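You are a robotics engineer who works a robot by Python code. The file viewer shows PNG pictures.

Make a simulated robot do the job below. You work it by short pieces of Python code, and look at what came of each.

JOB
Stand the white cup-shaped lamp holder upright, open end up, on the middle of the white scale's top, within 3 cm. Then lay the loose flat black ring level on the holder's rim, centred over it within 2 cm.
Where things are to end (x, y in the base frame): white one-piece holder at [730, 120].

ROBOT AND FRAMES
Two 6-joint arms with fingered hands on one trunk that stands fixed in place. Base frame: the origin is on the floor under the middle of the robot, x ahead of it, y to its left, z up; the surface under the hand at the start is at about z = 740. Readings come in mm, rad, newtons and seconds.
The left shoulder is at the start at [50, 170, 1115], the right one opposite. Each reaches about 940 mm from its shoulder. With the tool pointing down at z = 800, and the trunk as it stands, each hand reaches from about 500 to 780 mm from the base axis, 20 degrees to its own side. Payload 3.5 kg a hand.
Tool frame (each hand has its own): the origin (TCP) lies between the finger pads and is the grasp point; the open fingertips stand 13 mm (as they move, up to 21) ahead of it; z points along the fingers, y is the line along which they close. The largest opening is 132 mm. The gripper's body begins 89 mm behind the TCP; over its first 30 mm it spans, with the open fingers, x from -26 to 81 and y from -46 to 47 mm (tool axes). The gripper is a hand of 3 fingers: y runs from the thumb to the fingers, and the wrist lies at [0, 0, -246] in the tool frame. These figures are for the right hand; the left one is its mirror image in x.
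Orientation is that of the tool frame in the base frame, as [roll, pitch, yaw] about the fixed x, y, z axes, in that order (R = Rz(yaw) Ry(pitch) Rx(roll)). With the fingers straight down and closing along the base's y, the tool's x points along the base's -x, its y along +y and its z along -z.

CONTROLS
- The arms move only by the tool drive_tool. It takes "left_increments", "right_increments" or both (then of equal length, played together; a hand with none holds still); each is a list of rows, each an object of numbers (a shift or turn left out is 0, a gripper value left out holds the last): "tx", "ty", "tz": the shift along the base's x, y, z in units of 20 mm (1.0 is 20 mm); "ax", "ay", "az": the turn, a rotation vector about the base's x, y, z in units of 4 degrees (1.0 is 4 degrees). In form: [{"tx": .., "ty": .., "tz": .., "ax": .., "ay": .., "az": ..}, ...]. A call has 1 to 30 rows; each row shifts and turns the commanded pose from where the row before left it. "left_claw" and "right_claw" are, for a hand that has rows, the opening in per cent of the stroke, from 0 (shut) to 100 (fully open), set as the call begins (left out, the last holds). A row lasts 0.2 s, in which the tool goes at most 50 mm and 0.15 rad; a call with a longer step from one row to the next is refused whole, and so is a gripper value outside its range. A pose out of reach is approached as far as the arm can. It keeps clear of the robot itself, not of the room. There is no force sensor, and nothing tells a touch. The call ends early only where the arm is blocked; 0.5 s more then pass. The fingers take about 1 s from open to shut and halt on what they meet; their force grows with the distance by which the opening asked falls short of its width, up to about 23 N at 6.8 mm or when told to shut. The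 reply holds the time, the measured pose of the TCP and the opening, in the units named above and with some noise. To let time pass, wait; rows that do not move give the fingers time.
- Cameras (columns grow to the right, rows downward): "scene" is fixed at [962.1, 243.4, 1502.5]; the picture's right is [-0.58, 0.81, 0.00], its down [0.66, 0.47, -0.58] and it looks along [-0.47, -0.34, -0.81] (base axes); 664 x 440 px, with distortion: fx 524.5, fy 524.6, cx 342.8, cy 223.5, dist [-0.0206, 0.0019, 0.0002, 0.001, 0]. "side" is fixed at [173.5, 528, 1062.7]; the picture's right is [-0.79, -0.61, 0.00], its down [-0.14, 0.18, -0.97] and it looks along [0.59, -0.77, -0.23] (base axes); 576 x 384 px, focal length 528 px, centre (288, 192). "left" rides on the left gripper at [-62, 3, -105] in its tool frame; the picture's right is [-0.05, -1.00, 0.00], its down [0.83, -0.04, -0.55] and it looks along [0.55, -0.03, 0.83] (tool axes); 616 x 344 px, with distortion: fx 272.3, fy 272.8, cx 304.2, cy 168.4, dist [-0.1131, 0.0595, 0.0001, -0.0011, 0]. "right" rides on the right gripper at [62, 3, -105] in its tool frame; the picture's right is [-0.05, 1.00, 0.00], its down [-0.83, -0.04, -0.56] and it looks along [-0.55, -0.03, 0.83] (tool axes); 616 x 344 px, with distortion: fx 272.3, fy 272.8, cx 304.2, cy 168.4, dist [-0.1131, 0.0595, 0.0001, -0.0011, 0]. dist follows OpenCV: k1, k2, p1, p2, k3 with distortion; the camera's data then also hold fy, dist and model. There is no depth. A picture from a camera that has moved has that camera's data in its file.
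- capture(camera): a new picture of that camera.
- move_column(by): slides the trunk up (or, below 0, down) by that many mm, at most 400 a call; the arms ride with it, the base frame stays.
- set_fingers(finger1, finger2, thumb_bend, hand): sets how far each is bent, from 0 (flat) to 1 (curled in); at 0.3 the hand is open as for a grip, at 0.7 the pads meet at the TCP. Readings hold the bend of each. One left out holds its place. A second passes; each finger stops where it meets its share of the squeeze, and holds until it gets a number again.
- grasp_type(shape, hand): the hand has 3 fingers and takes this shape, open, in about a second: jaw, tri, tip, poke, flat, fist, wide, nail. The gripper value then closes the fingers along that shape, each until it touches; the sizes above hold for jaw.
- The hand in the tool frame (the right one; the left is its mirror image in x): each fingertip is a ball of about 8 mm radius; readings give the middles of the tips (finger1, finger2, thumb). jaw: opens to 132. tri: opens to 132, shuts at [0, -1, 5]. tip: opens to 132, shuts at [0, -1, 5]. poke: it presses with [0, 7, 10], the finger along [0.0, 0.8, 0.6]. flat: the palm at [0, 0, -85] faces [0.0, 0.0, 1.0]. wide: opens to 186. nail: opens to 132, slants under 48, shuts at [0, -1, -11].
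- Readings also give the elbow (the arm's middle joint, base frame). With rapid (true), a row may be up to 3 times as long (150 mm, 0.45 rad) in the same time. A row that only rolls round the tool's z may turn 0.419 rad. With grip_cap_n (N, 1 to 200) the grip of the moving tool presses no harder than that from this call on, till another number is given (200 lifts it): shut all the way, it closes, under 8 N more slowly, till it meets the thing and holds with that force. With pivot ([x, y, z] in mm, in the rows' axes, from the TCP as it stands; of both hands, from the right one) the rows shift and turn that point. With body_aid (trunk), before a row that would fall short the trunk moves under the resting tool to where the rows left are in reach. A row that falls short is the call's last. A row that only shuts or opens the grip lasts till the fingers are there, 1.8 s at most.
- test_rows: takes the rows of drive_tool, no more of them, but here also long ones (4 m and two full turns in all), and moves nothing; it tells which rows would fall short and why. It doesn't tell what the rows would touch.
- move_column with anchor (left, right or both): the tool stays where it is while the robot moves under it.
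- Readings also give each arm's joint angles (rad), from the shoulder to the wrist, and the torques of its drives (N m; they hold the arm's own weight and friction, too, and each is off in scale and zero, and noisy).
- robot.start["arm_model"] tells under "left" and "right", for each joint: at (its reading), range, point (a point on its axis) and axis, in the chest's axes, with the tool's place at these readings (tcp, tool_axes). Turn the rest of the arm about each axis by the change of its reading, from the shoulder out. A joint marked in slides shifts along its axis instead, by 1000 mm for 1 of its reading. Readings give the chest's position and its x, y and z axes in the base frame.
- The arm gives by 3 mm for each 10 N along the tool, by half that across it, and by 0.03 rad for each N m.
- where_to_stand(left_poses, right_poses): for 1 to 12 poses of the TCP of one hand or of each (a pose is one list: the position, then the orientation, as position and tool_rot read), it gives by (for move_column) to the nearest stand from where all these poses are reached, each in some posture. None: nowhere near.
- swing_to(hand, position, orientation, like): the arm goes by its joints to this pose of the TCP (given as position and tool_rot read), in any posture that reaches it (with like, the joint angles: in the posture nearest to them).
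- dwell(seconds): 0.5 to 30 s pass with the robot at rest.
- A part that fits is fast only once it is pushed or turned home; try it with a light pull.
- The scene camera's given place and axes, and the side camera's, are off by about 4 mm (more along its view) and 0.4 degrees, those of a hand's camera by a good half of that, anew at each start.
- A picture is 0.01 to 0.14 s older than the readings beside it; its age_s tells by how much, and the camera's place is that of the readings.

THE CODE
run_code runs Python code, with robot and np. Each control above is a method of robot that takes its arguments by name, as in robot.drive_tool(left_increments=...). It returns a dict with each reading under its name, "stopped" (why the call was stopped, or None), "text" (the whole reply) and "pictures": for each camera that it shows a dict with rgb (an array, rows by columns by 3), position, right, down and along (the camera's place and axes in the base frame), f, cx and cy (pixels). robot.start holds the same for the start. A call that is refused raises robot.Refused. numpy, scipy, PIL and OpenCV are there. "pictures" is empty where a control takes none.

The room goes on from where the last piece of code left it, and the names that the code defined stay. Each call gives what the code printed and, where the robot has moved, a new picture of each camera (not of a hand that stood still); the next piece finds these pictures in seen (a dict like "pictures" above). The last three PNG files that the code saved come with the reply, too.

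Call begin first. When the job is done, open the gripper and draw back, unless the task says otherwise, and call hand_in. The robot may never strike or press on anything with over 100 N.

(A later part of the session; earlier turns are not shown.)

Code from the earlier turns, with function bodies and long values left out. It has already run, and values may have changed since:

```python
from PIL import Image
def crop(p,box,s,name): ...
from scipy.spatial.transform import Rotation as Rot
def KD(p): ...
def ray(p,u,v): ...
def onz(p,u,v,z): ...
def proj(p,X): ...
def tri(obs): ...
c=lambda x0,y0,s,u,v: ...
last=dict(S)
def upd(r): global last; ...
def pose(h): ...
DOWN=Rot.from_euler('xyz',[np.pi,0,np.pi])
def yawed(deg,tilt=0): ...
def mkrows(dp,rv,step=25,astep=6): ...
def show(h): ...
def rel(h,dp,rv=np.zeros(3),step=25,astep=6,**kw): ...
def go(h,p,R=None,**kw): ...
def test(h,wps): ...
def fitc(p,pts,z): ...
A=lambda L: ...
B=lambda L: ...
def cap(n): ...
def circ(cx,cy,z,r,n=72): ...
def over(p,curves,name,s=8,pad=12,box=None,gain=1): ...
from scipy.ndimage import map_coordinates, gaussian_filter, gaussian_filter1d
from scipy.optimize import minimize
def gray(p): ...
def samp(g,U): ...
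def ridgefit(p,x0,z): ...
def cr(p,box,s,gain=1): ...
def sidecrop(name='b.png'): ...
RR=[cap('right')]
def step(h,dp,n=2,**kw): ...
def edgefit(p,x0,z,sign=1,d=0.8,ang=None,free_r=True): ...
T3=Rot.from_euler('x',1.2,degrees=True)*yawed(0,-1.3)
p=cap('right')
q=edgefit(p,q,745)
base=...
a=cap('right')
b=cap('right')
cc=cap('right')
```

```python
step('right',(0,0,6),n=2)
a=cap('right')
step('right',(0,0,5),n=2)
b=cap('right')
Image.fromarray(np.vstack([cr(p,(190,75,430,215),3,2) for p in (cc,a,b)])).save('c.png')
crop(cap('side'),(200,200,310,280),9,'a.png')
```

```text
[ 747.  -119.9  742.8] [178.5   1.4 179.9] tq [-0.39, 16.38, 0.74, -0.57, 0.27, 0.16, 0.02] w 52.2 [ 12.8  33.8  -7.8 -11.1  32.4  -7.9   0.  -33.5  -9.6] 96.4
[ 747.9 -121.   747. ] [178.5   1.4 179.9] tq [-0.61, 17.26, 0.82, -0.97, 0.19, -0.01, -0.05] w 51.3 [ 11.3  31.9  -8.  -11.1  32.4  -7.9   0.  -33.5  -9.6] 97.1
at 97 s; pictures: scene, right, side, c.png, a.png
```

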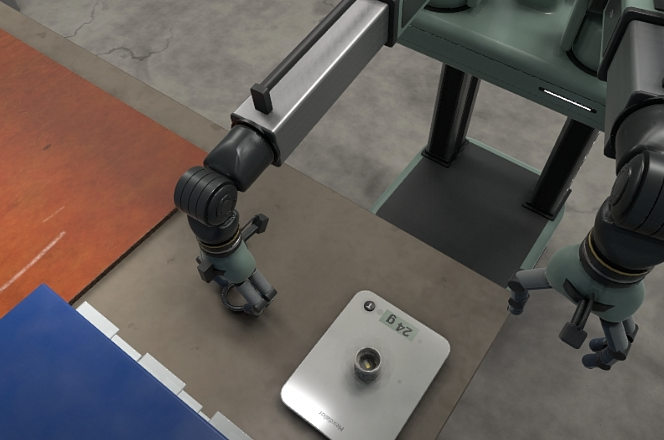

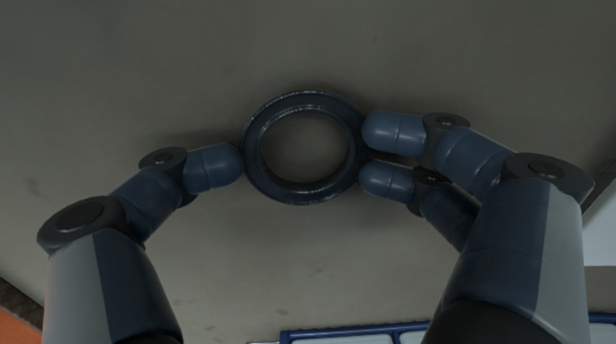

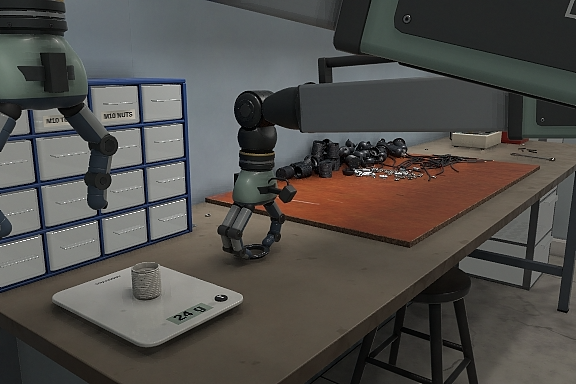

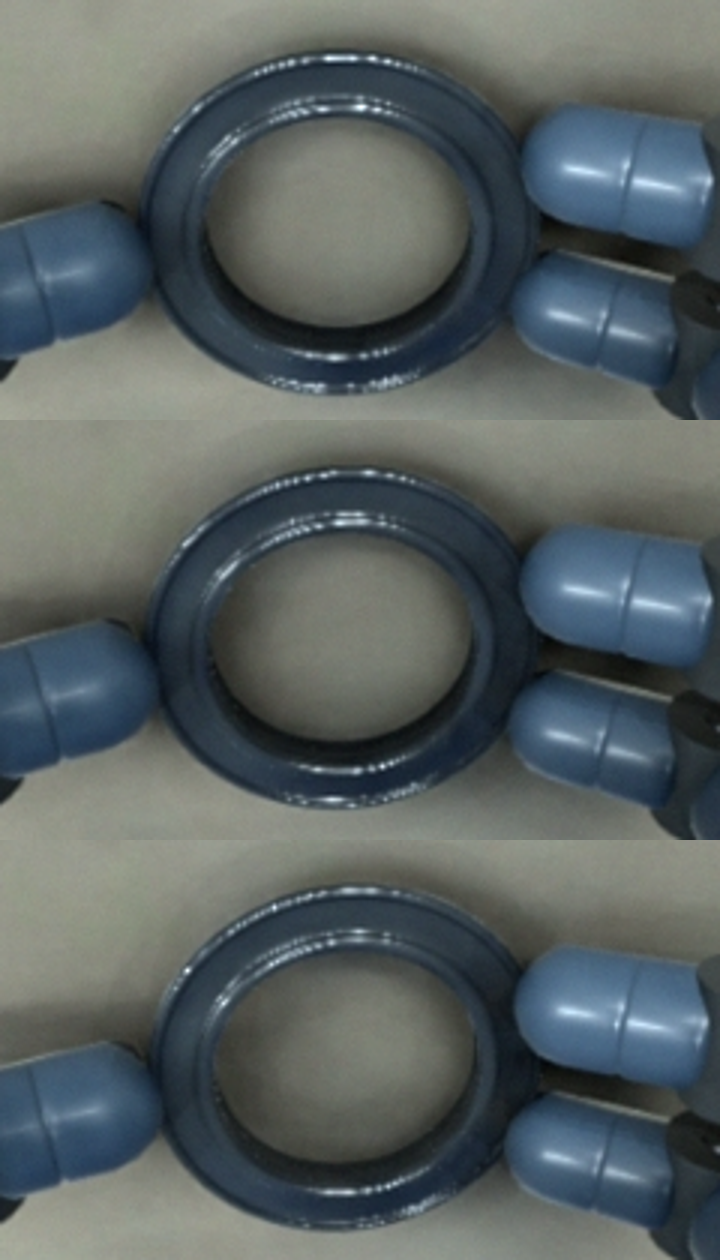

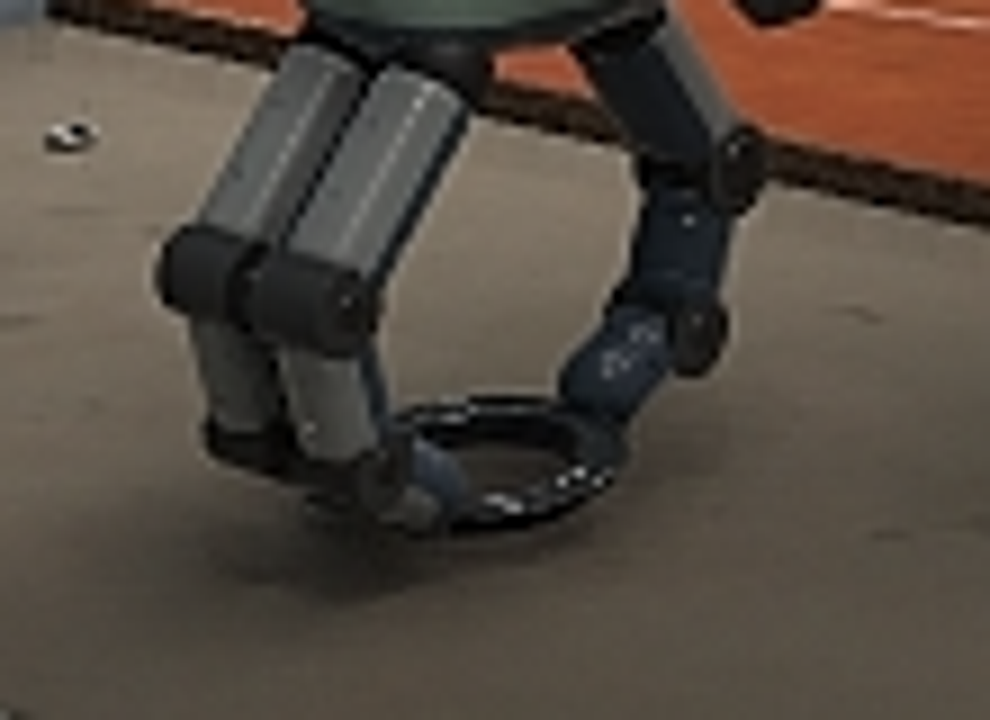

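```python
rel('right',(-88,30,2),step=15)
a=cap('right');s1=cap('side');print(last['right_fingertips'])
r=upd(robot.dwell(seconds=6));show('right');print(last['right_fingertips'])
b2=cap('right');s2=cap('side')
Image.fromarray(np.vstack([cr(p,(190,75,430,215),3,2) for p in (b,a,b2)])).save('c.png')
Image.fromarray(np.vstack([cr(p,(230,225,330,285),9,1.6) for p in (s1,s2)])).save('a.png')
```

```text
right [659.4 -88.7 750.6] [178.5   1.5 179.9] w 51.3 bend [0.58, 0.58, 0.42] t 99.0
[[11.3, 31.9, -8.0], [-11.1, 32.4, -7.9], [0.0, -33.5, -9.6]]
right [659.5 -88.6 750.6] [178.5   1.4 179.9] w 51.3 bend [0.58, 0.58, 0.42] t 105.0
[[11.3, 31.9, -8.0], [-11.1, 32.4, -7.9], [0.0, -33.5, -9.6]]
at 105 s; pictures: scene, right, side, c.png, a.png
```

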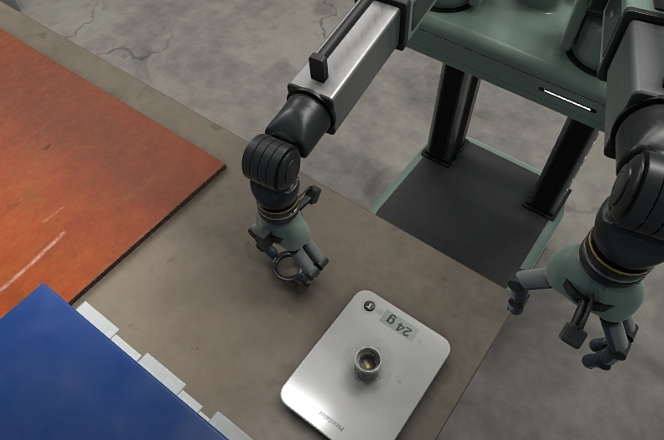

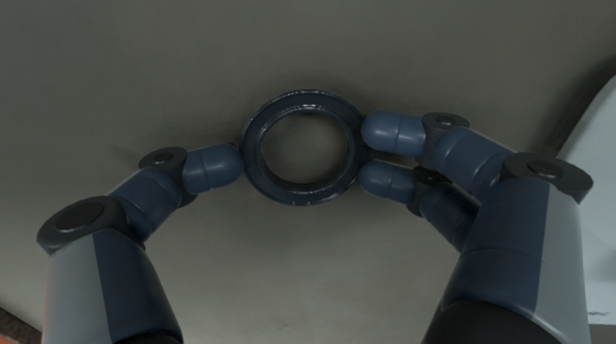

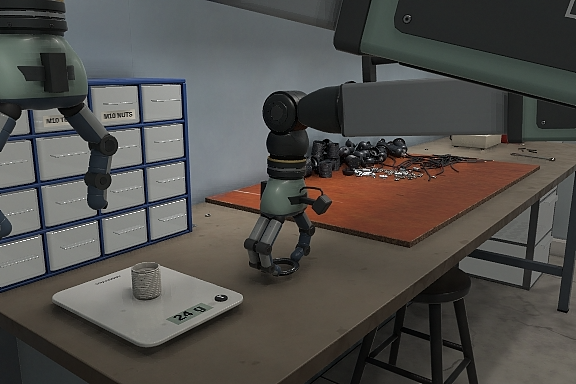

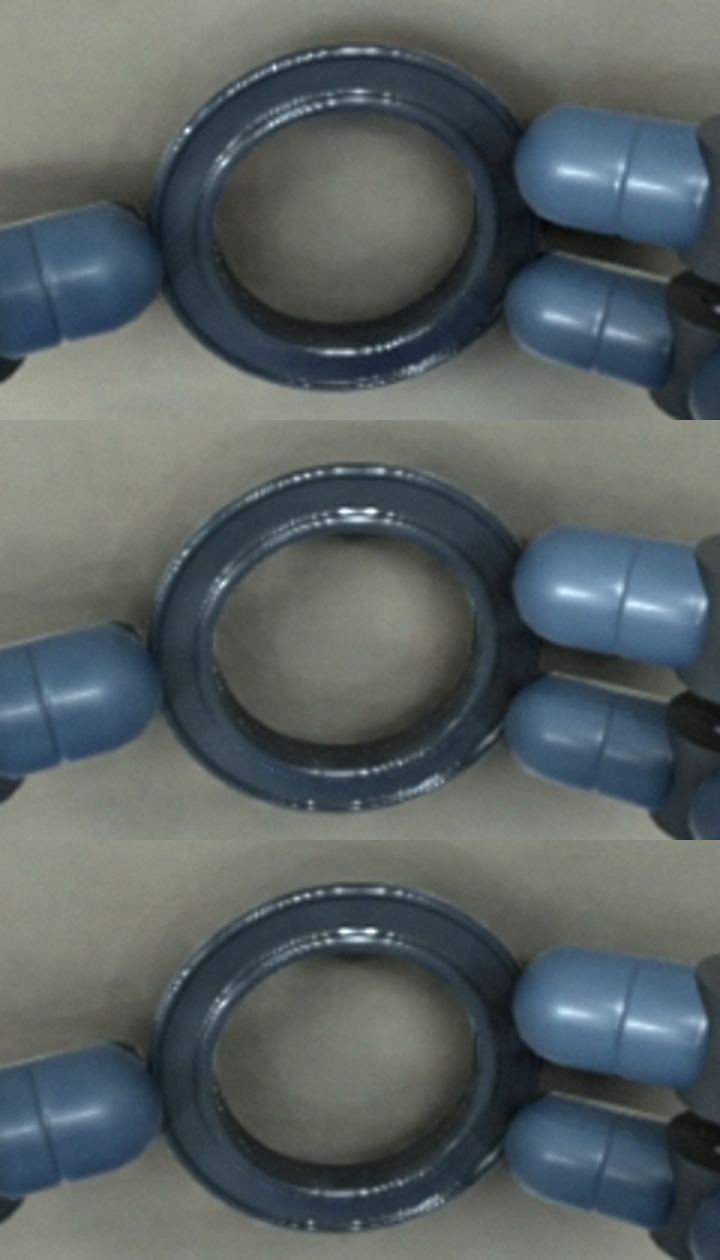

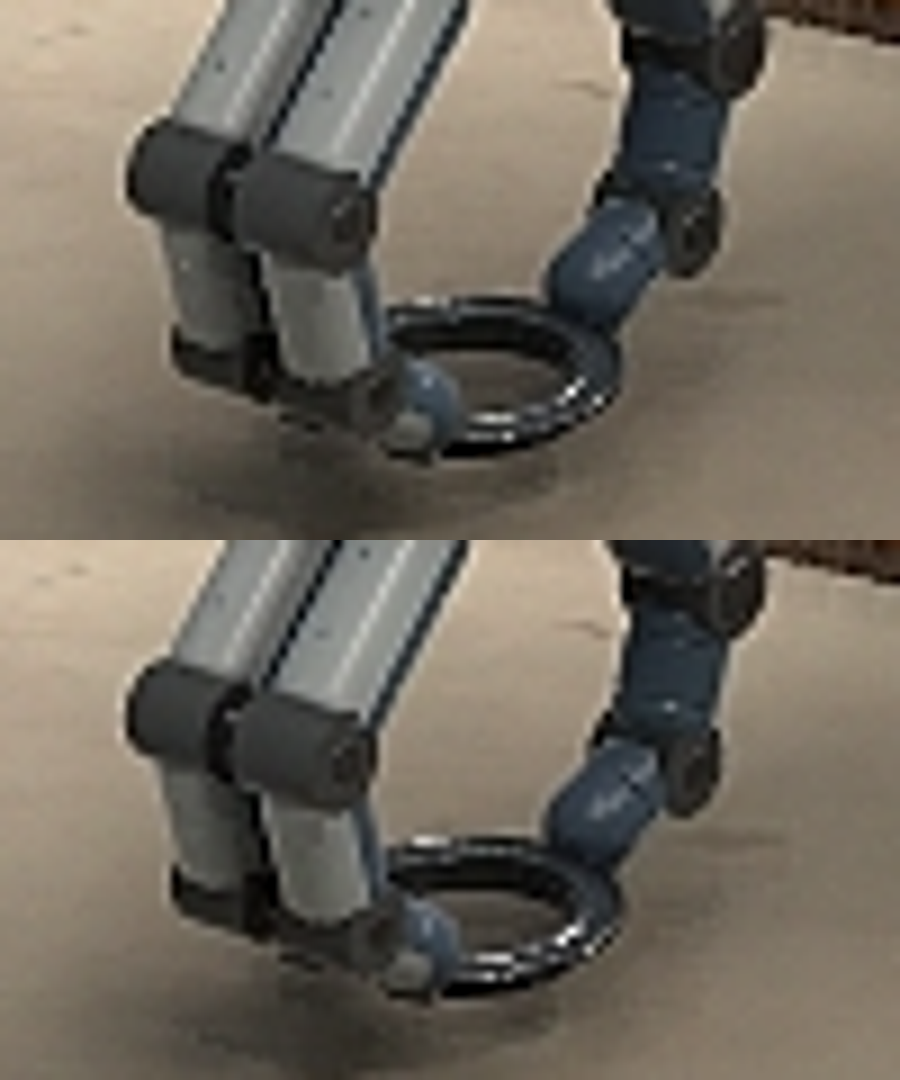

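```python
step('right',(0,0,-4),n=2)
for i in range(4):
    r=step('right',(0,0,-1.3))
    if r['right_joint torques'][1]<12.3 or r['right_position'][2]<742.5: break
a=cap('right')
step('right',(0,0,3),n=3,right_claw=42)
b=cap('right')
step('right',(0,0,5),n=3,right_claw=46)
rel('right',(0,0,30),step=10)
cc=cap('right')
Image.fromarray(np.vstack([cr(p,(190,55,430,215),3,2) for p in (a,b,cc)])).save('c.png')
q=edgefit(cc,(659,-89,28.5),745);print(q)
```

```text
[657.7 -87.7 747.6] [178.5   1.4 179.9] tq [-0.86, 13.9, 0.58, -1.13, 0.24, 0.18, 0.03] w 51.3 [ 11.3  31.9  -8.  -11.1  32.4  -7.9   0.  -33.5  -9.6] 105.6
[659.2 -88.7 746. ] [178.5   1.4 179.9] tq [-0.07, 14.19, 0.53, -1.03, 0.15, 0.17, 0.05] w 51.3 [ 11.3  31.9  -8.  -11.1  32.4  -7.9   0.  -33.5  -9.6] 106.1
[658.6 -88.5 743.4] [178.5   1.4 179.9] tq [-0.35, 14.16, 0.38, -1.61, 0.13, 0.23, 0.03] w 51.3 [ 11.3  31.9  -8.  -11.1  32.4  -7.9   0.  -33.5  -9.6] 106.7
[660.4 -89.  744.3] [178.5   1.4 179.9] tq [-0.08, 12.16, 0.6, -0.44, 0.19, 0.22, -0.01] w 50.8 [ 11.3  31.9  -8.  -11.8  31.9  -7.9   0.  -33.5  -9.6] 107.1
[659.  -89.2 745.3] [178.4   1.5 180. ] tq [-0.76, 13.81, 0.28, -1.38, 0.07, 0.11, 0.09] w 53.1 [ 11.7  33.7  -6.1 -12.   33.9  -6.3   0.  -33.5  -7.9] 107.8
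[659.3 -88.5 750.6] [178.4   1.5 180. ] tq [-0.63, 13.67, 1.0, -0.74, 0.19, 0.15, 0.09] w 60.3 [ 11.7  37.5  -2.3 -12.7  37.7  -3.4   0.3 -39.4  -4.3] 108.8
right [659.4 -88.1 780.3] [178.4   1.5 180. ] w 60.7 bend [0.53, 0.53, 0.42] t 109.9
[660.07 -87.67  28.66]
at 110 s; pictures: scene, right, side, c.png
```

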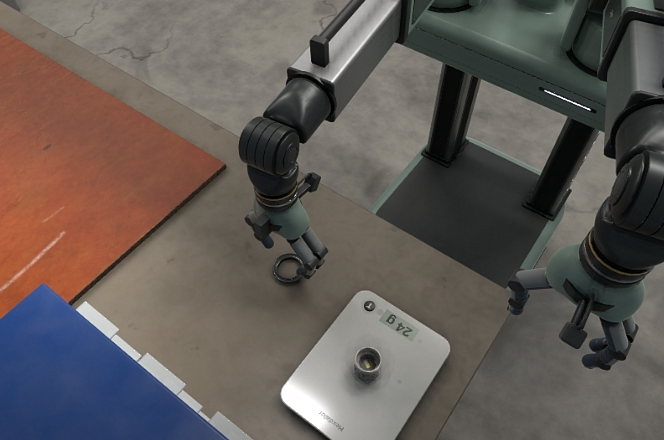

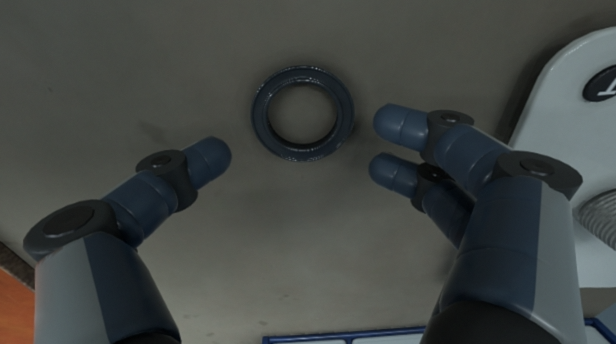

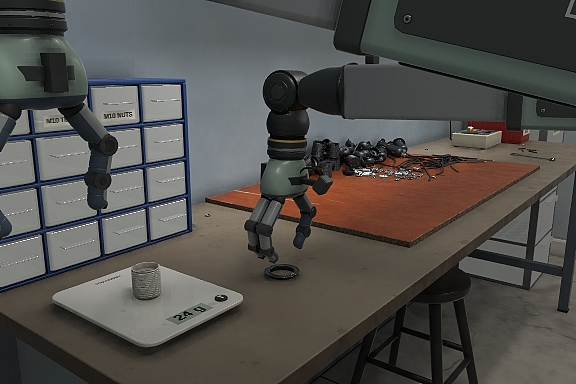

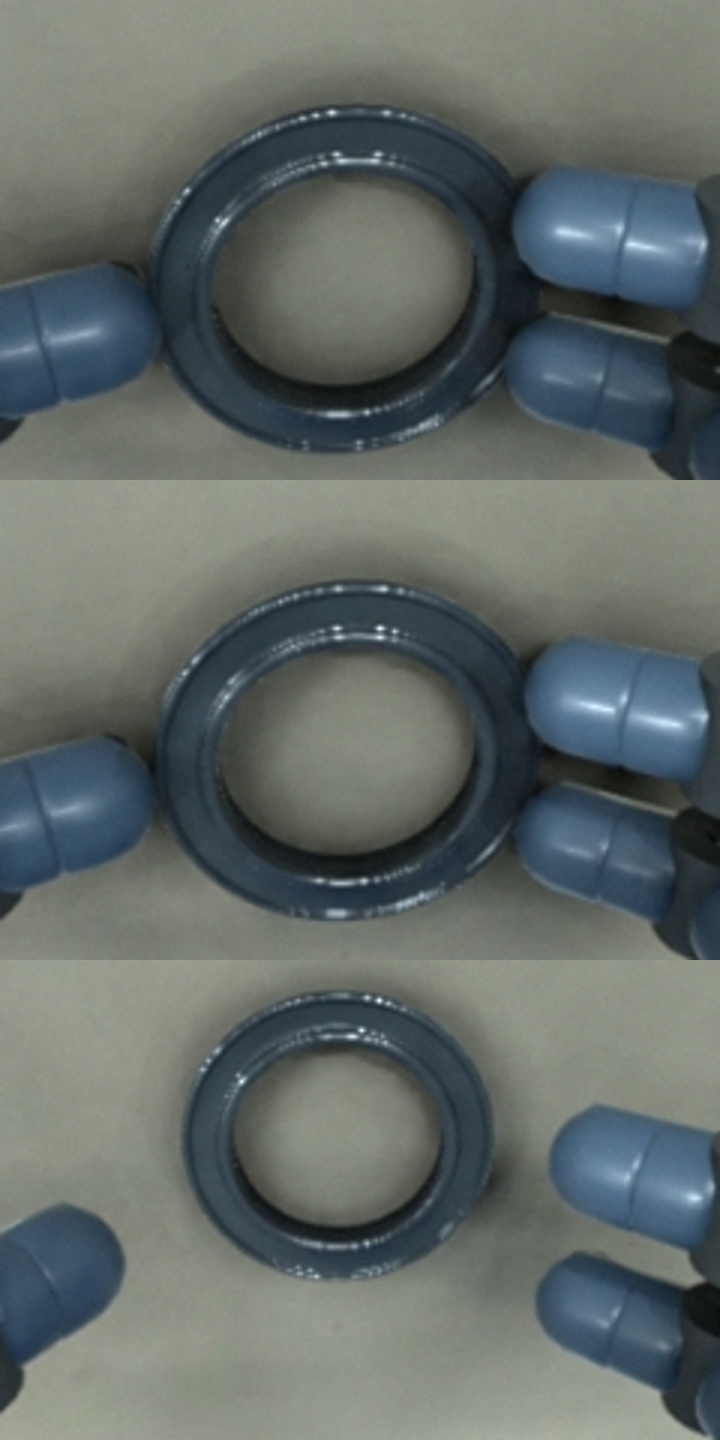

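```python
go('right',(650,-110,900),DOWN)
go('right',(590,-420,930),DOWN)
r=upd(robot.grasp_type(shape='nail',hand='left'))
TL=Rot.from_euler('x',1.2,degrees=True)*DOWN
go('left',(650,-80,900),TL,left_claw=43,grip_cap_n=5)
go('left',(660,-88.5,800),TL,step=15)
p=cap('left');q=edgefit(p,(660,-88,28.5),745);print(q)
rel('left',(0,0,-33),step=10)
p=cap('left');q=edgefit(p,q,745);print(q,last['left_fingertips'])
over(p,[circ(q[0],q[1],745,q[2])],'a.png',s=5,pad=30,gain=2)
```

```text
right [ 649.  -110.3  899.4] [ 180.     0.2 -180. ] w 60.7 bend [0.53, 0.53, 0.42] t 111.5
right [ 591.6 -421.6  931.8] [180.   -0.2 180. ] w 60.7 bend [0.53, 0.53, 0.42] t 114.6
left [649.8 -80.3 900.4] [ 178.5   -0.5 -179.9] w 57.3 bend [0.55, 0.55, 0.42] t 119.3
left [661.6 -88.6 801.1] [ 179.1    0.3 -179.9] w 57.3 bend [0.55, 0.55, 0.42] t 121.2
[661.1  -86.86  28.81]
left [662.  -88.8 768.4] [ 179.1    0.3 -179.9] w 57.3 bend [0.55, 0.55, 0.42] t 122.5
[662.69 -86.17  30.15] [[-11.8, 36.5, -5.0], [12.1, 36.2, -5.2], [-0.1, -36.6, -6.9]]
a.png (210, 43, 388, 211) 5
at 122 s; pictures: scene, right, left, side, a.png
```

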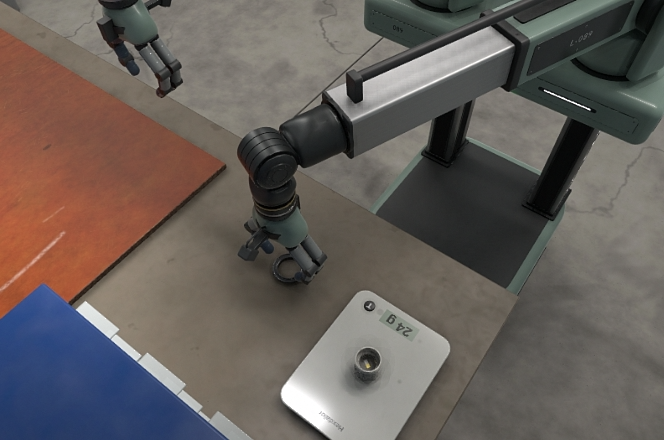

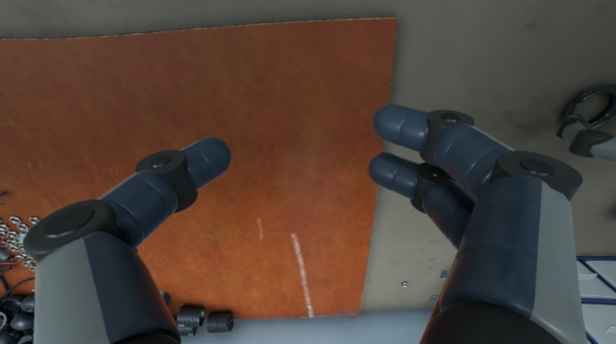

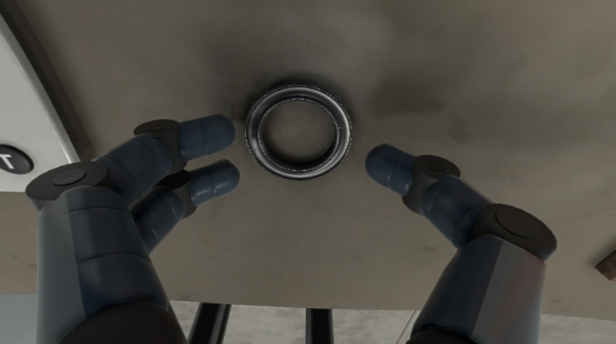

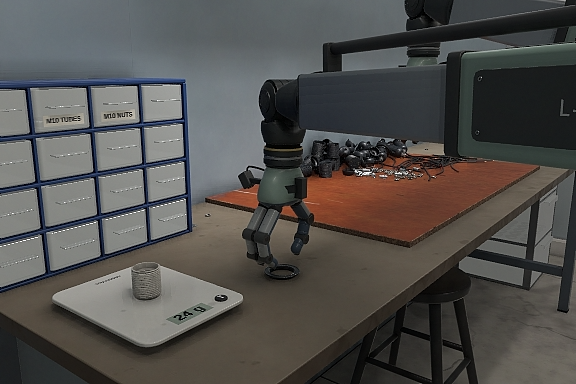

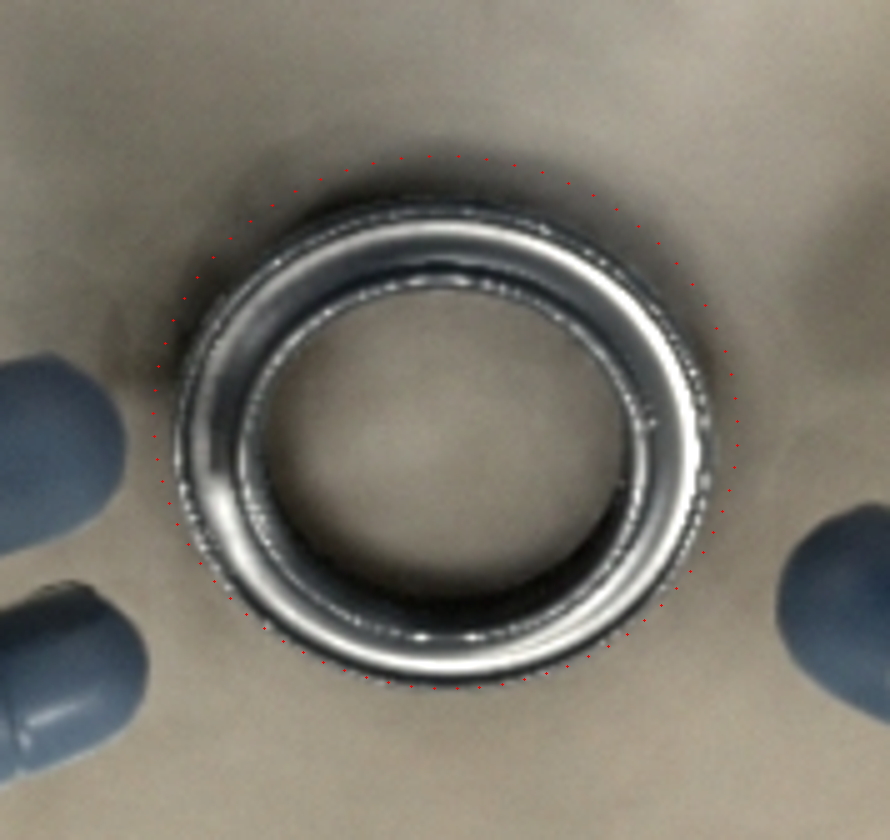

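```python
C_=lambda L_:[c(210,43,5,u,v) for u,v in L_]
for z in (743,745,747): print(z,fitc(p,C_([(176,455),(714,445),(440,203),(445,687)]),z))
pp,RR_=pose('left')
tips=pp+RR_.apply(np.array(last['left_fingertips']))
def ball(p,X,r=8):
    d=X-p['position'];d/=np.linalg.norm(d);a=np.cross(d,[1,0,0]);a/=np.linalg.norm(a);b=np.cross(d,a)
    t=np.linspace(0,2*np.pi,40)[:,None];return X+r*(np.cos(t)*a+np.sin(t)*b)
over(p,[ball(p,t) for t in tips],'a.png',s=5,pad=20,gain=2);print(tips)
```

```text
743 (array([659.55, -86.21,  28.38]), np.float64(0.08))
745 (array([660.56, -86.24,  27.94]), np.float64(0.08))
747 (array([661.58, -86.26,  27.5 ]), np.float64(0.08))
a.png (173, 95, 427, 221) 5
[[ 673.67  -52.35  774.04]
 [ 649.77  -52.72  774.09]
 [ 662.16 -125.5   774.73]]
at 122 s; pictures: a.png
```

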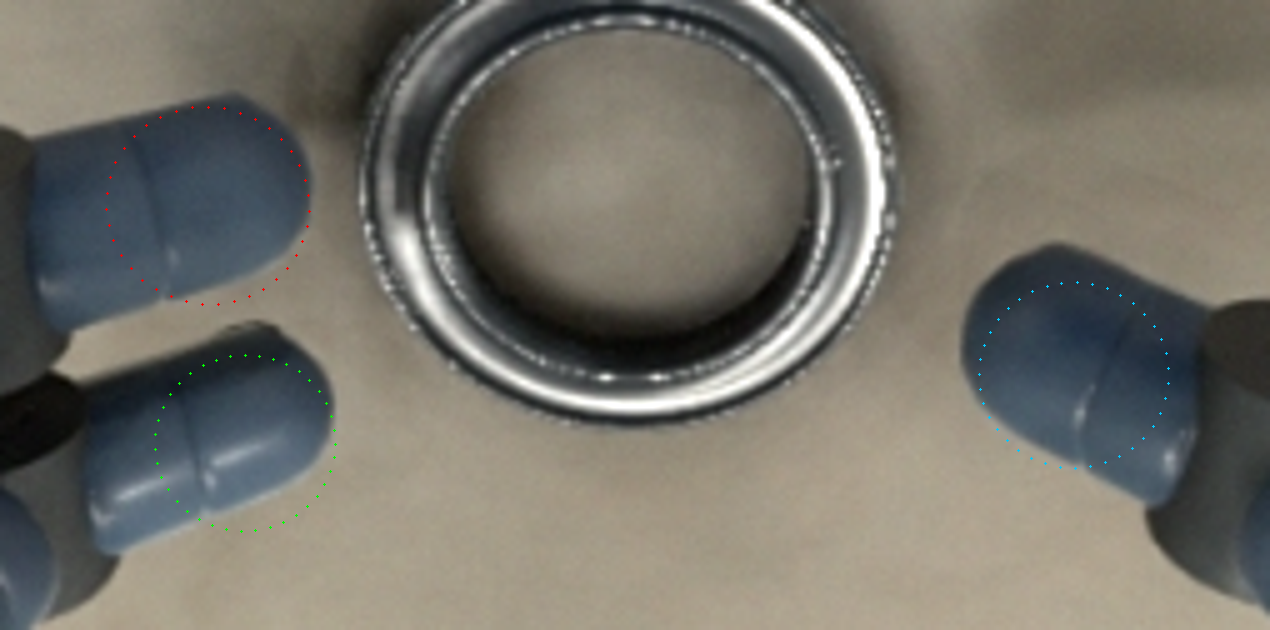

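```python
rel('left',(-2.3,1.2,-17),np.radians([0.4,0,0]),step=5)
tqs=[]
for i in range(9):
    r=step('left',(0,0,-1.2))
    tq=r['left_joint torques'][1]
    if len(tqs)>=2 and tq<np.median(tqs)-1.5: break
    tqs.append(tq)
crop(cap('side'),(225,215,335,295),9,'a.png')
Image.fromarray(cr(cap('left'),(180,60,430,220),4,2)).save('b.png')
```

```text
left [658.9 -86.4 749.6] [ 178.7   -0.1 -179.9] w 57.3 bend [0.55, 0.55, 0.42] t 123.6
[658.8 -86.  748.3] [ 178.7   -0.1 -179.9] tq [0.36, 14.77, 1.04, -2.02, 0.06, 0.07, 0.01] w 57.3 [-11.8  36.5  -5.   12.1  36.2  -5.2  -0.1 -36.6  -6.9] 124.2
[659.3 -87.6 747.6] [ 178.7   -0.1 -179.9] tq [0.96, 14.9, 0.94, -2.49, 0.06, 0.07, -0.03] w 57.3 [-11.8  36.5  -5.   12.1  36.2  -5.2  -0.1 -36.6  -6.9] 124.6
[660.3 -85.1 746.7] [ 178.7   -0.1 -179.9] tq [0.54, 15.0, 1.14, -2.16, 0.05, 0.04, -0.01] w 57.3 [-11.8  36.5  -5.   12.1  36.2  -5.2  -0.1 -36.6  -6.9] 125.2
[659.2 -86.4 745.5] [ 178.7   -0.1 -179.9] tq [1.28, 14.21, 0.99, -2.92, 0.04, -0.14, -0.01] w 56.9 [-11.8  36.5  -5.   12.1  36.2  -5.2  -0.1 -36.6  -6.9] 125.9
[659.4 -87.3 744.6] [ 178.9    0.  -179.9] tq [0.82, 13.54, 0.69, -2.09, -0.06, 0.06, -0.04] w 56.7 [-11.8  36.5  -5.   12.1  36.2  -5.2   0.1 -37.3  -6.8] 126.5
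[659.4 -87.2 744.7] [ 178.9    0.  -179.9] tq [0.74, 13.71, 1.21, -2.04, 0.01, -0.03, 0.0] w 56.4 [-11.8  36.5  -5.   12.1  36.2  -5.2   0.8 -36.9  -6.3] 127.0
[659.4 -87.7 744.4] [ 179.2   -0.1 -180. ] tq [0.81, 11.67, 1.03, -1.64, -0.01, 0.06, -0.02] w 56.4 [-11.8  36.5  -5.   12.1  36.2  -5.2   0.5 -37.2  -6.7] 127.8
at 128 s; pictures: scene, left, side, a.png, b.png
```

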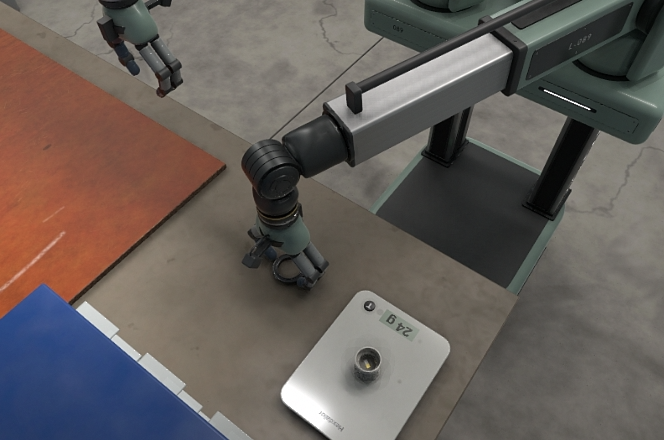

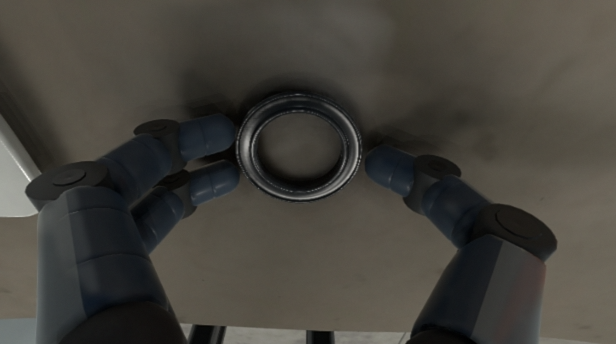

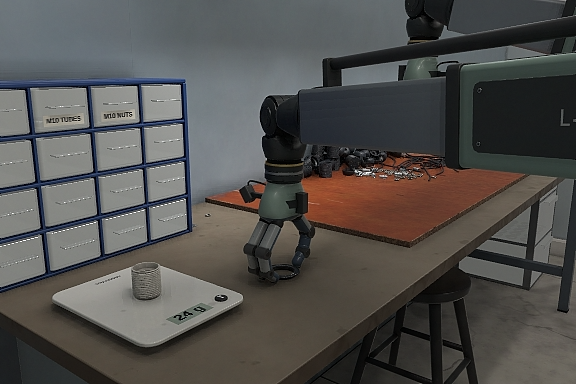

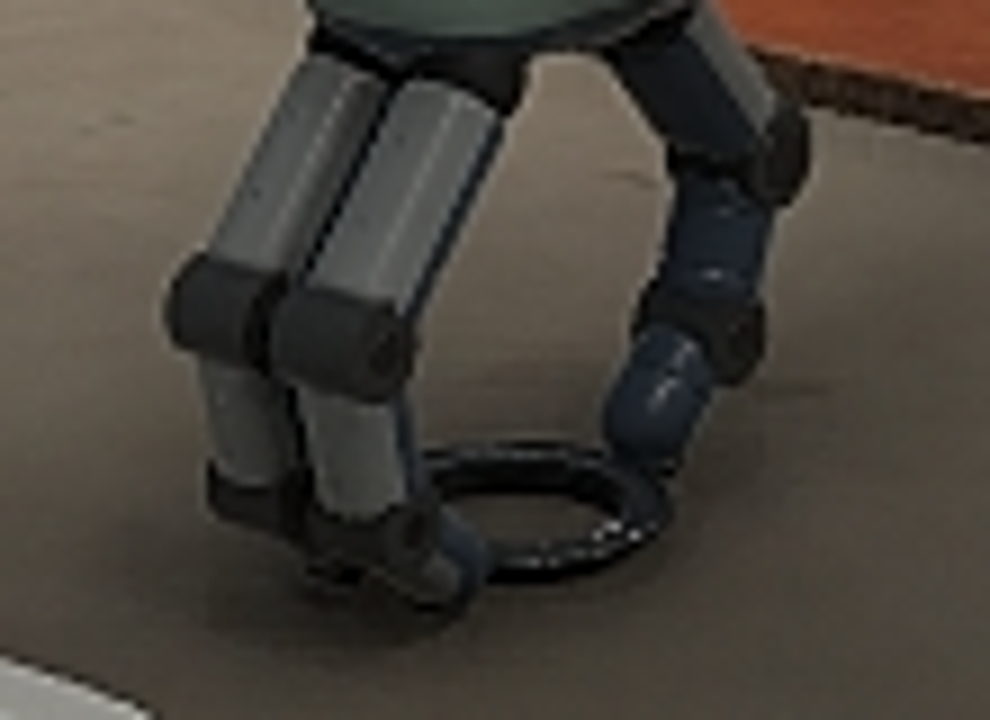

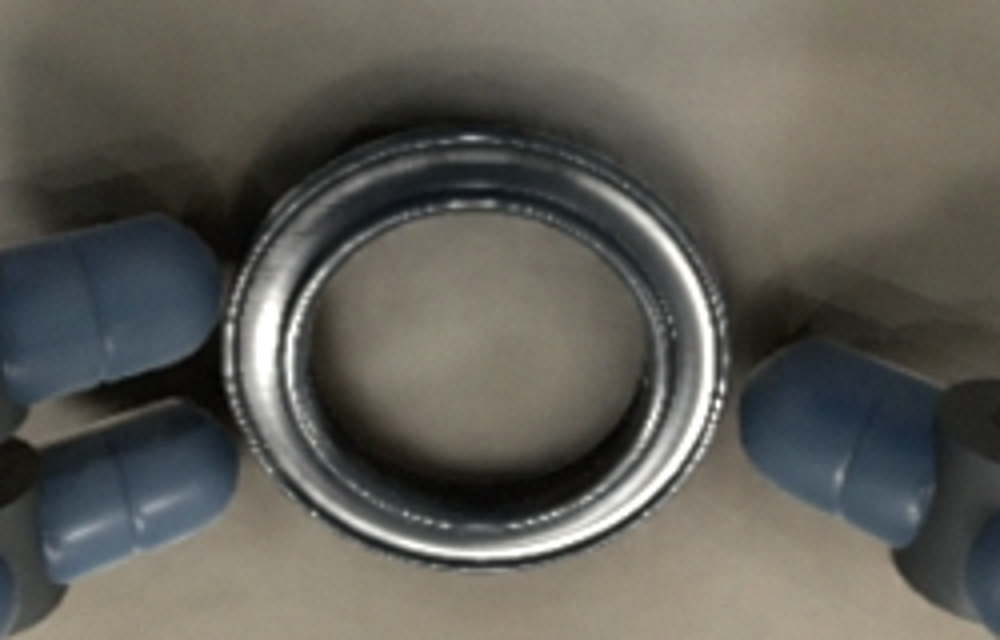

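```python
step('left',(0,0,-1.7),n=3,left_claw=40,grip_cap_n=5)
a=cap('left')
step('left',(0,0,-1.8),n=3,left_claw=37)
step('left',(0,0,-0.5),n=4,left_claw=0)
F0=cap('left');F0pose=pose('left');F0s=cap('side')
step('left',(0,0,6),n=2)
step('left',(0,0,8),n=3)
upd(robot.dwell(seconds=2))
F1=cap('left');F1pose=pose('left');F1s=cap('side')
Image.fromarray(np.vstack([cr(p,(180,75,430,215),4,2) for p in (F0,F1)])).save('c.png')
Image.fromarray(np.vstack([cr(p,(230,235,330,295),9,1.6) for p in (F0s,F1s)])).save('a.png')
```

```text
[660.5 -87.1 741.9] [ 178.9    0.  -179.9] tq [1.05, 12.28, 1.01, -1.89, -0.35, -0.12, 0.0] w 54.2 [-12.2  34.   -6.   11.3  33.9  -6.3  -0.2 -33.9  -8.9] 129.0
[660.5 -87.1 741.4] [ 178.9    0.1 -179.9] tq [1.13, 10.86, 0.92, -2.59, -0.07, -0.25, 0.01] w 53.6 [-12.4  34.2  -6.8  11.7  34.4  -6.9  -0.4 -33.6  -9.2] 129.6
[658.9 -88.7 741.2] [ 178.9    0.1 -179.9] tq [0.85, 9.96, 0.76, -2.68, -0.12, -0.29, -0.01] w 53.4 [-12.4  34.2  -6.8  11.7  34.4  -6.9  -0.4 -33.6  -9.2] 130.6
[658.3 -88.1 743. ] [ 178.6    0.1 -179.8] tq [0.52, 16.04, 0.95, -2.69, -0.06, -0.09, -0.02] w 53.5 [-12.4  34.2  -6.8  11.7  34.4  -6.9   0.6 -34.5  -8.1] 131.4
[658.9 -86.8 751.9] [ 178.6    0.1 -179.8] tq [1.14, 15.78, 1.15, -1.65, 0.04, -0.1, -0.06] w 53.1 [-12.4  34.2  -6.8  12.3  32.6  -6.7   0.6 -34.5  -8.1] 132.3
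at 134 s; pictures: scene, left, side, c.png, a.png
```

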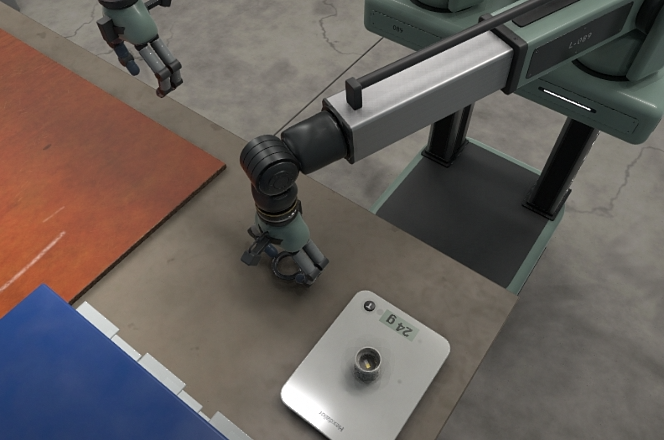

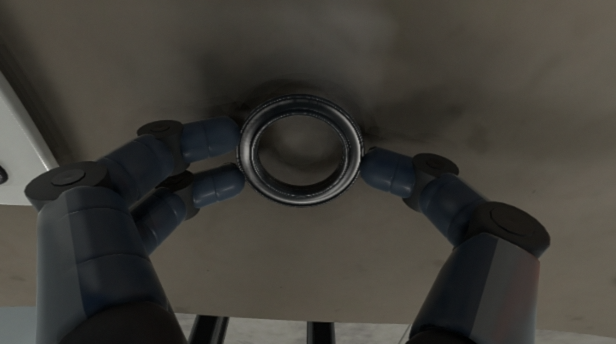

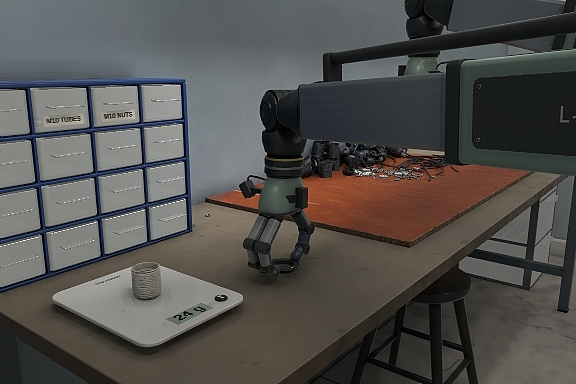

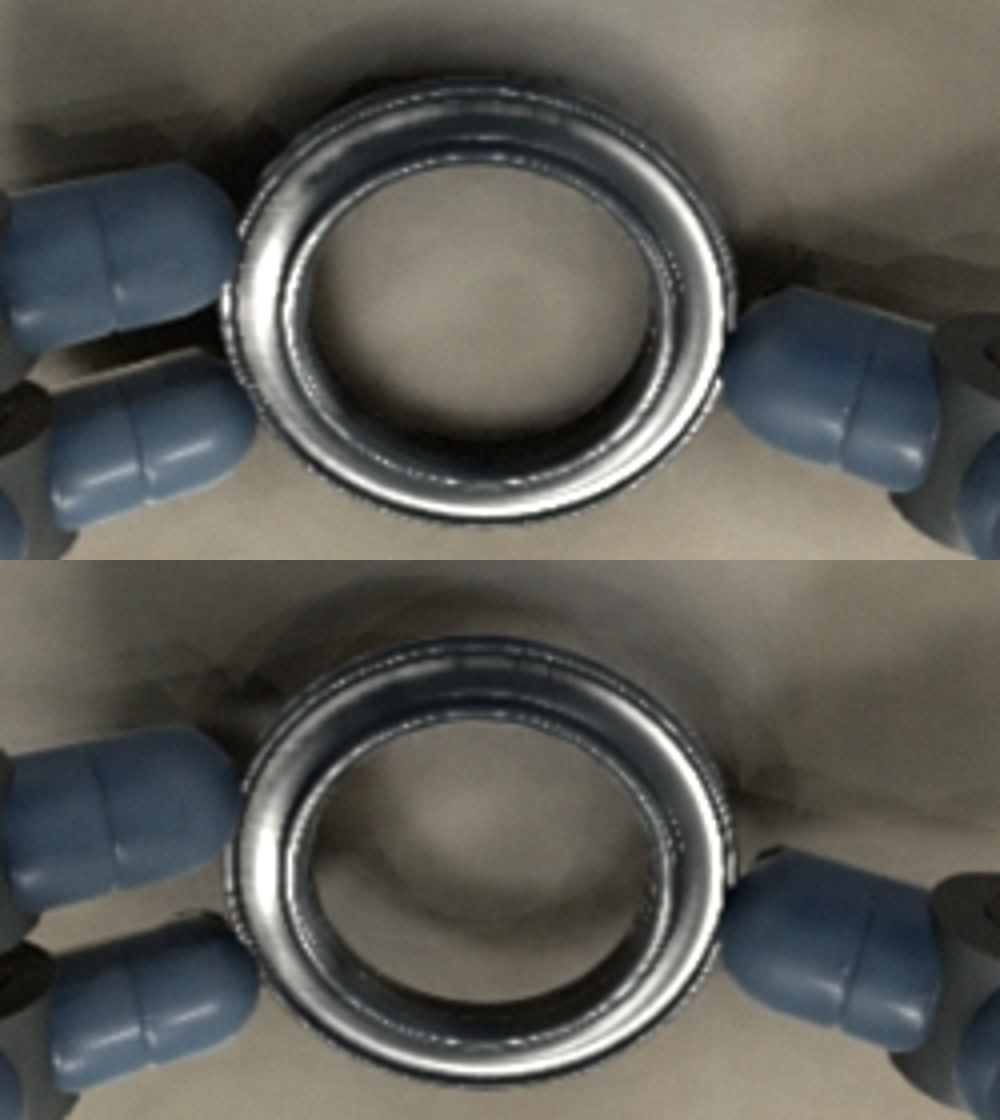

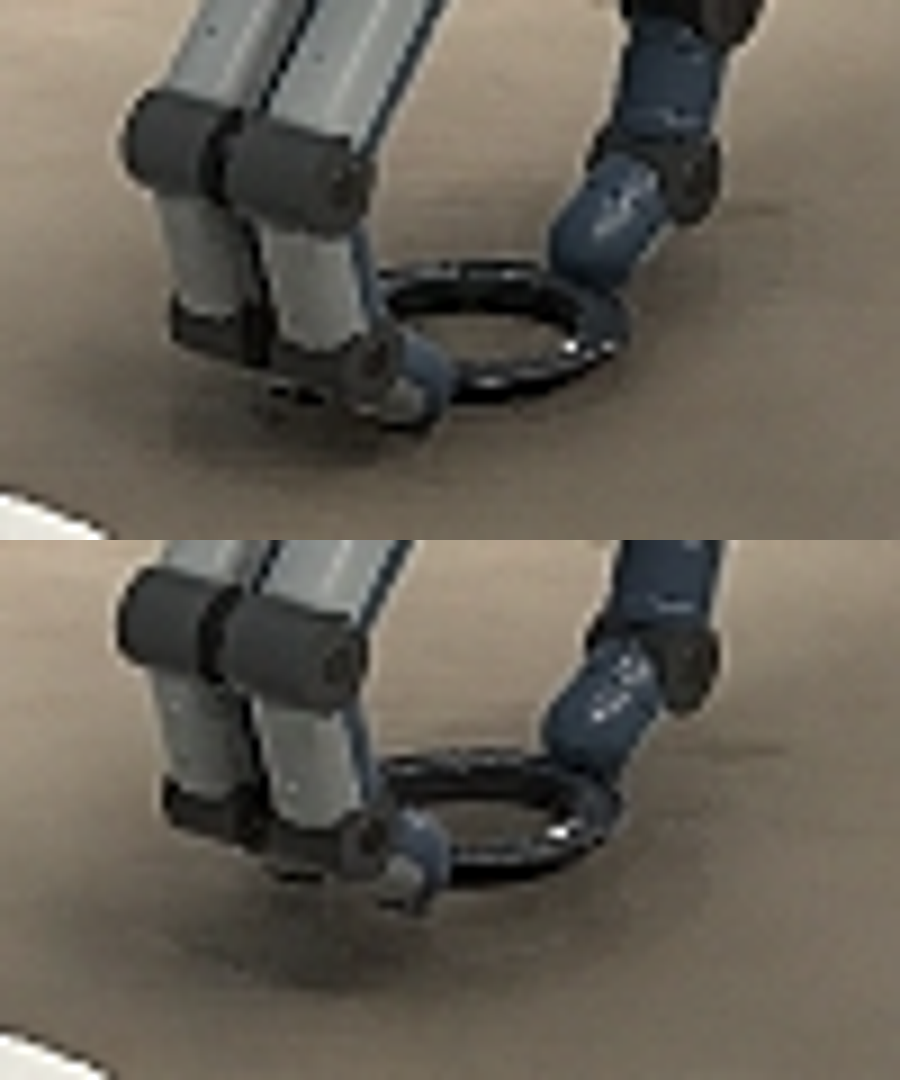

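```python
rel('left',(0,0,62),step=8)
F2=cap('left')
print(last['left_fingertips'])
if last['left_gripper_width']>49:
    rel('left',(69.5,206,0),step=14)
F3=cap('left');F3pose=pose('left');F3s=cap('side');F3c=cap('scene')
Image.fromarray(np.vstack([cr(p,(180,75,430,215),4,2) for p in (F2,F3)])).save('c.png')
Image.fromarray(cr(F3s,(95,225,195,310),10,1.6)).save('a.png')
Image.fromarray(cr(F3c,(325,315,415,400),10,1.6)).save('b.png')
```

```text
left [658.9 -87.2 814.4] [ 178.6    0.1 -179.8] w 52.8 bend [0.57, 0.57, 0.42] t 136.5
[[-12.4, 34.2, -6.8], [12.3, 32.6, -6.7], [-0.5, -34.1, -8.9]]
left [728.1 119.4 815.3] [ 178.6    0.1 -179.8] w 52.7 bend [0.57, 0.57, 0.42] t 140.2
at 140 s; pictures: scene, left, side, c.png, a.png, b.png
```

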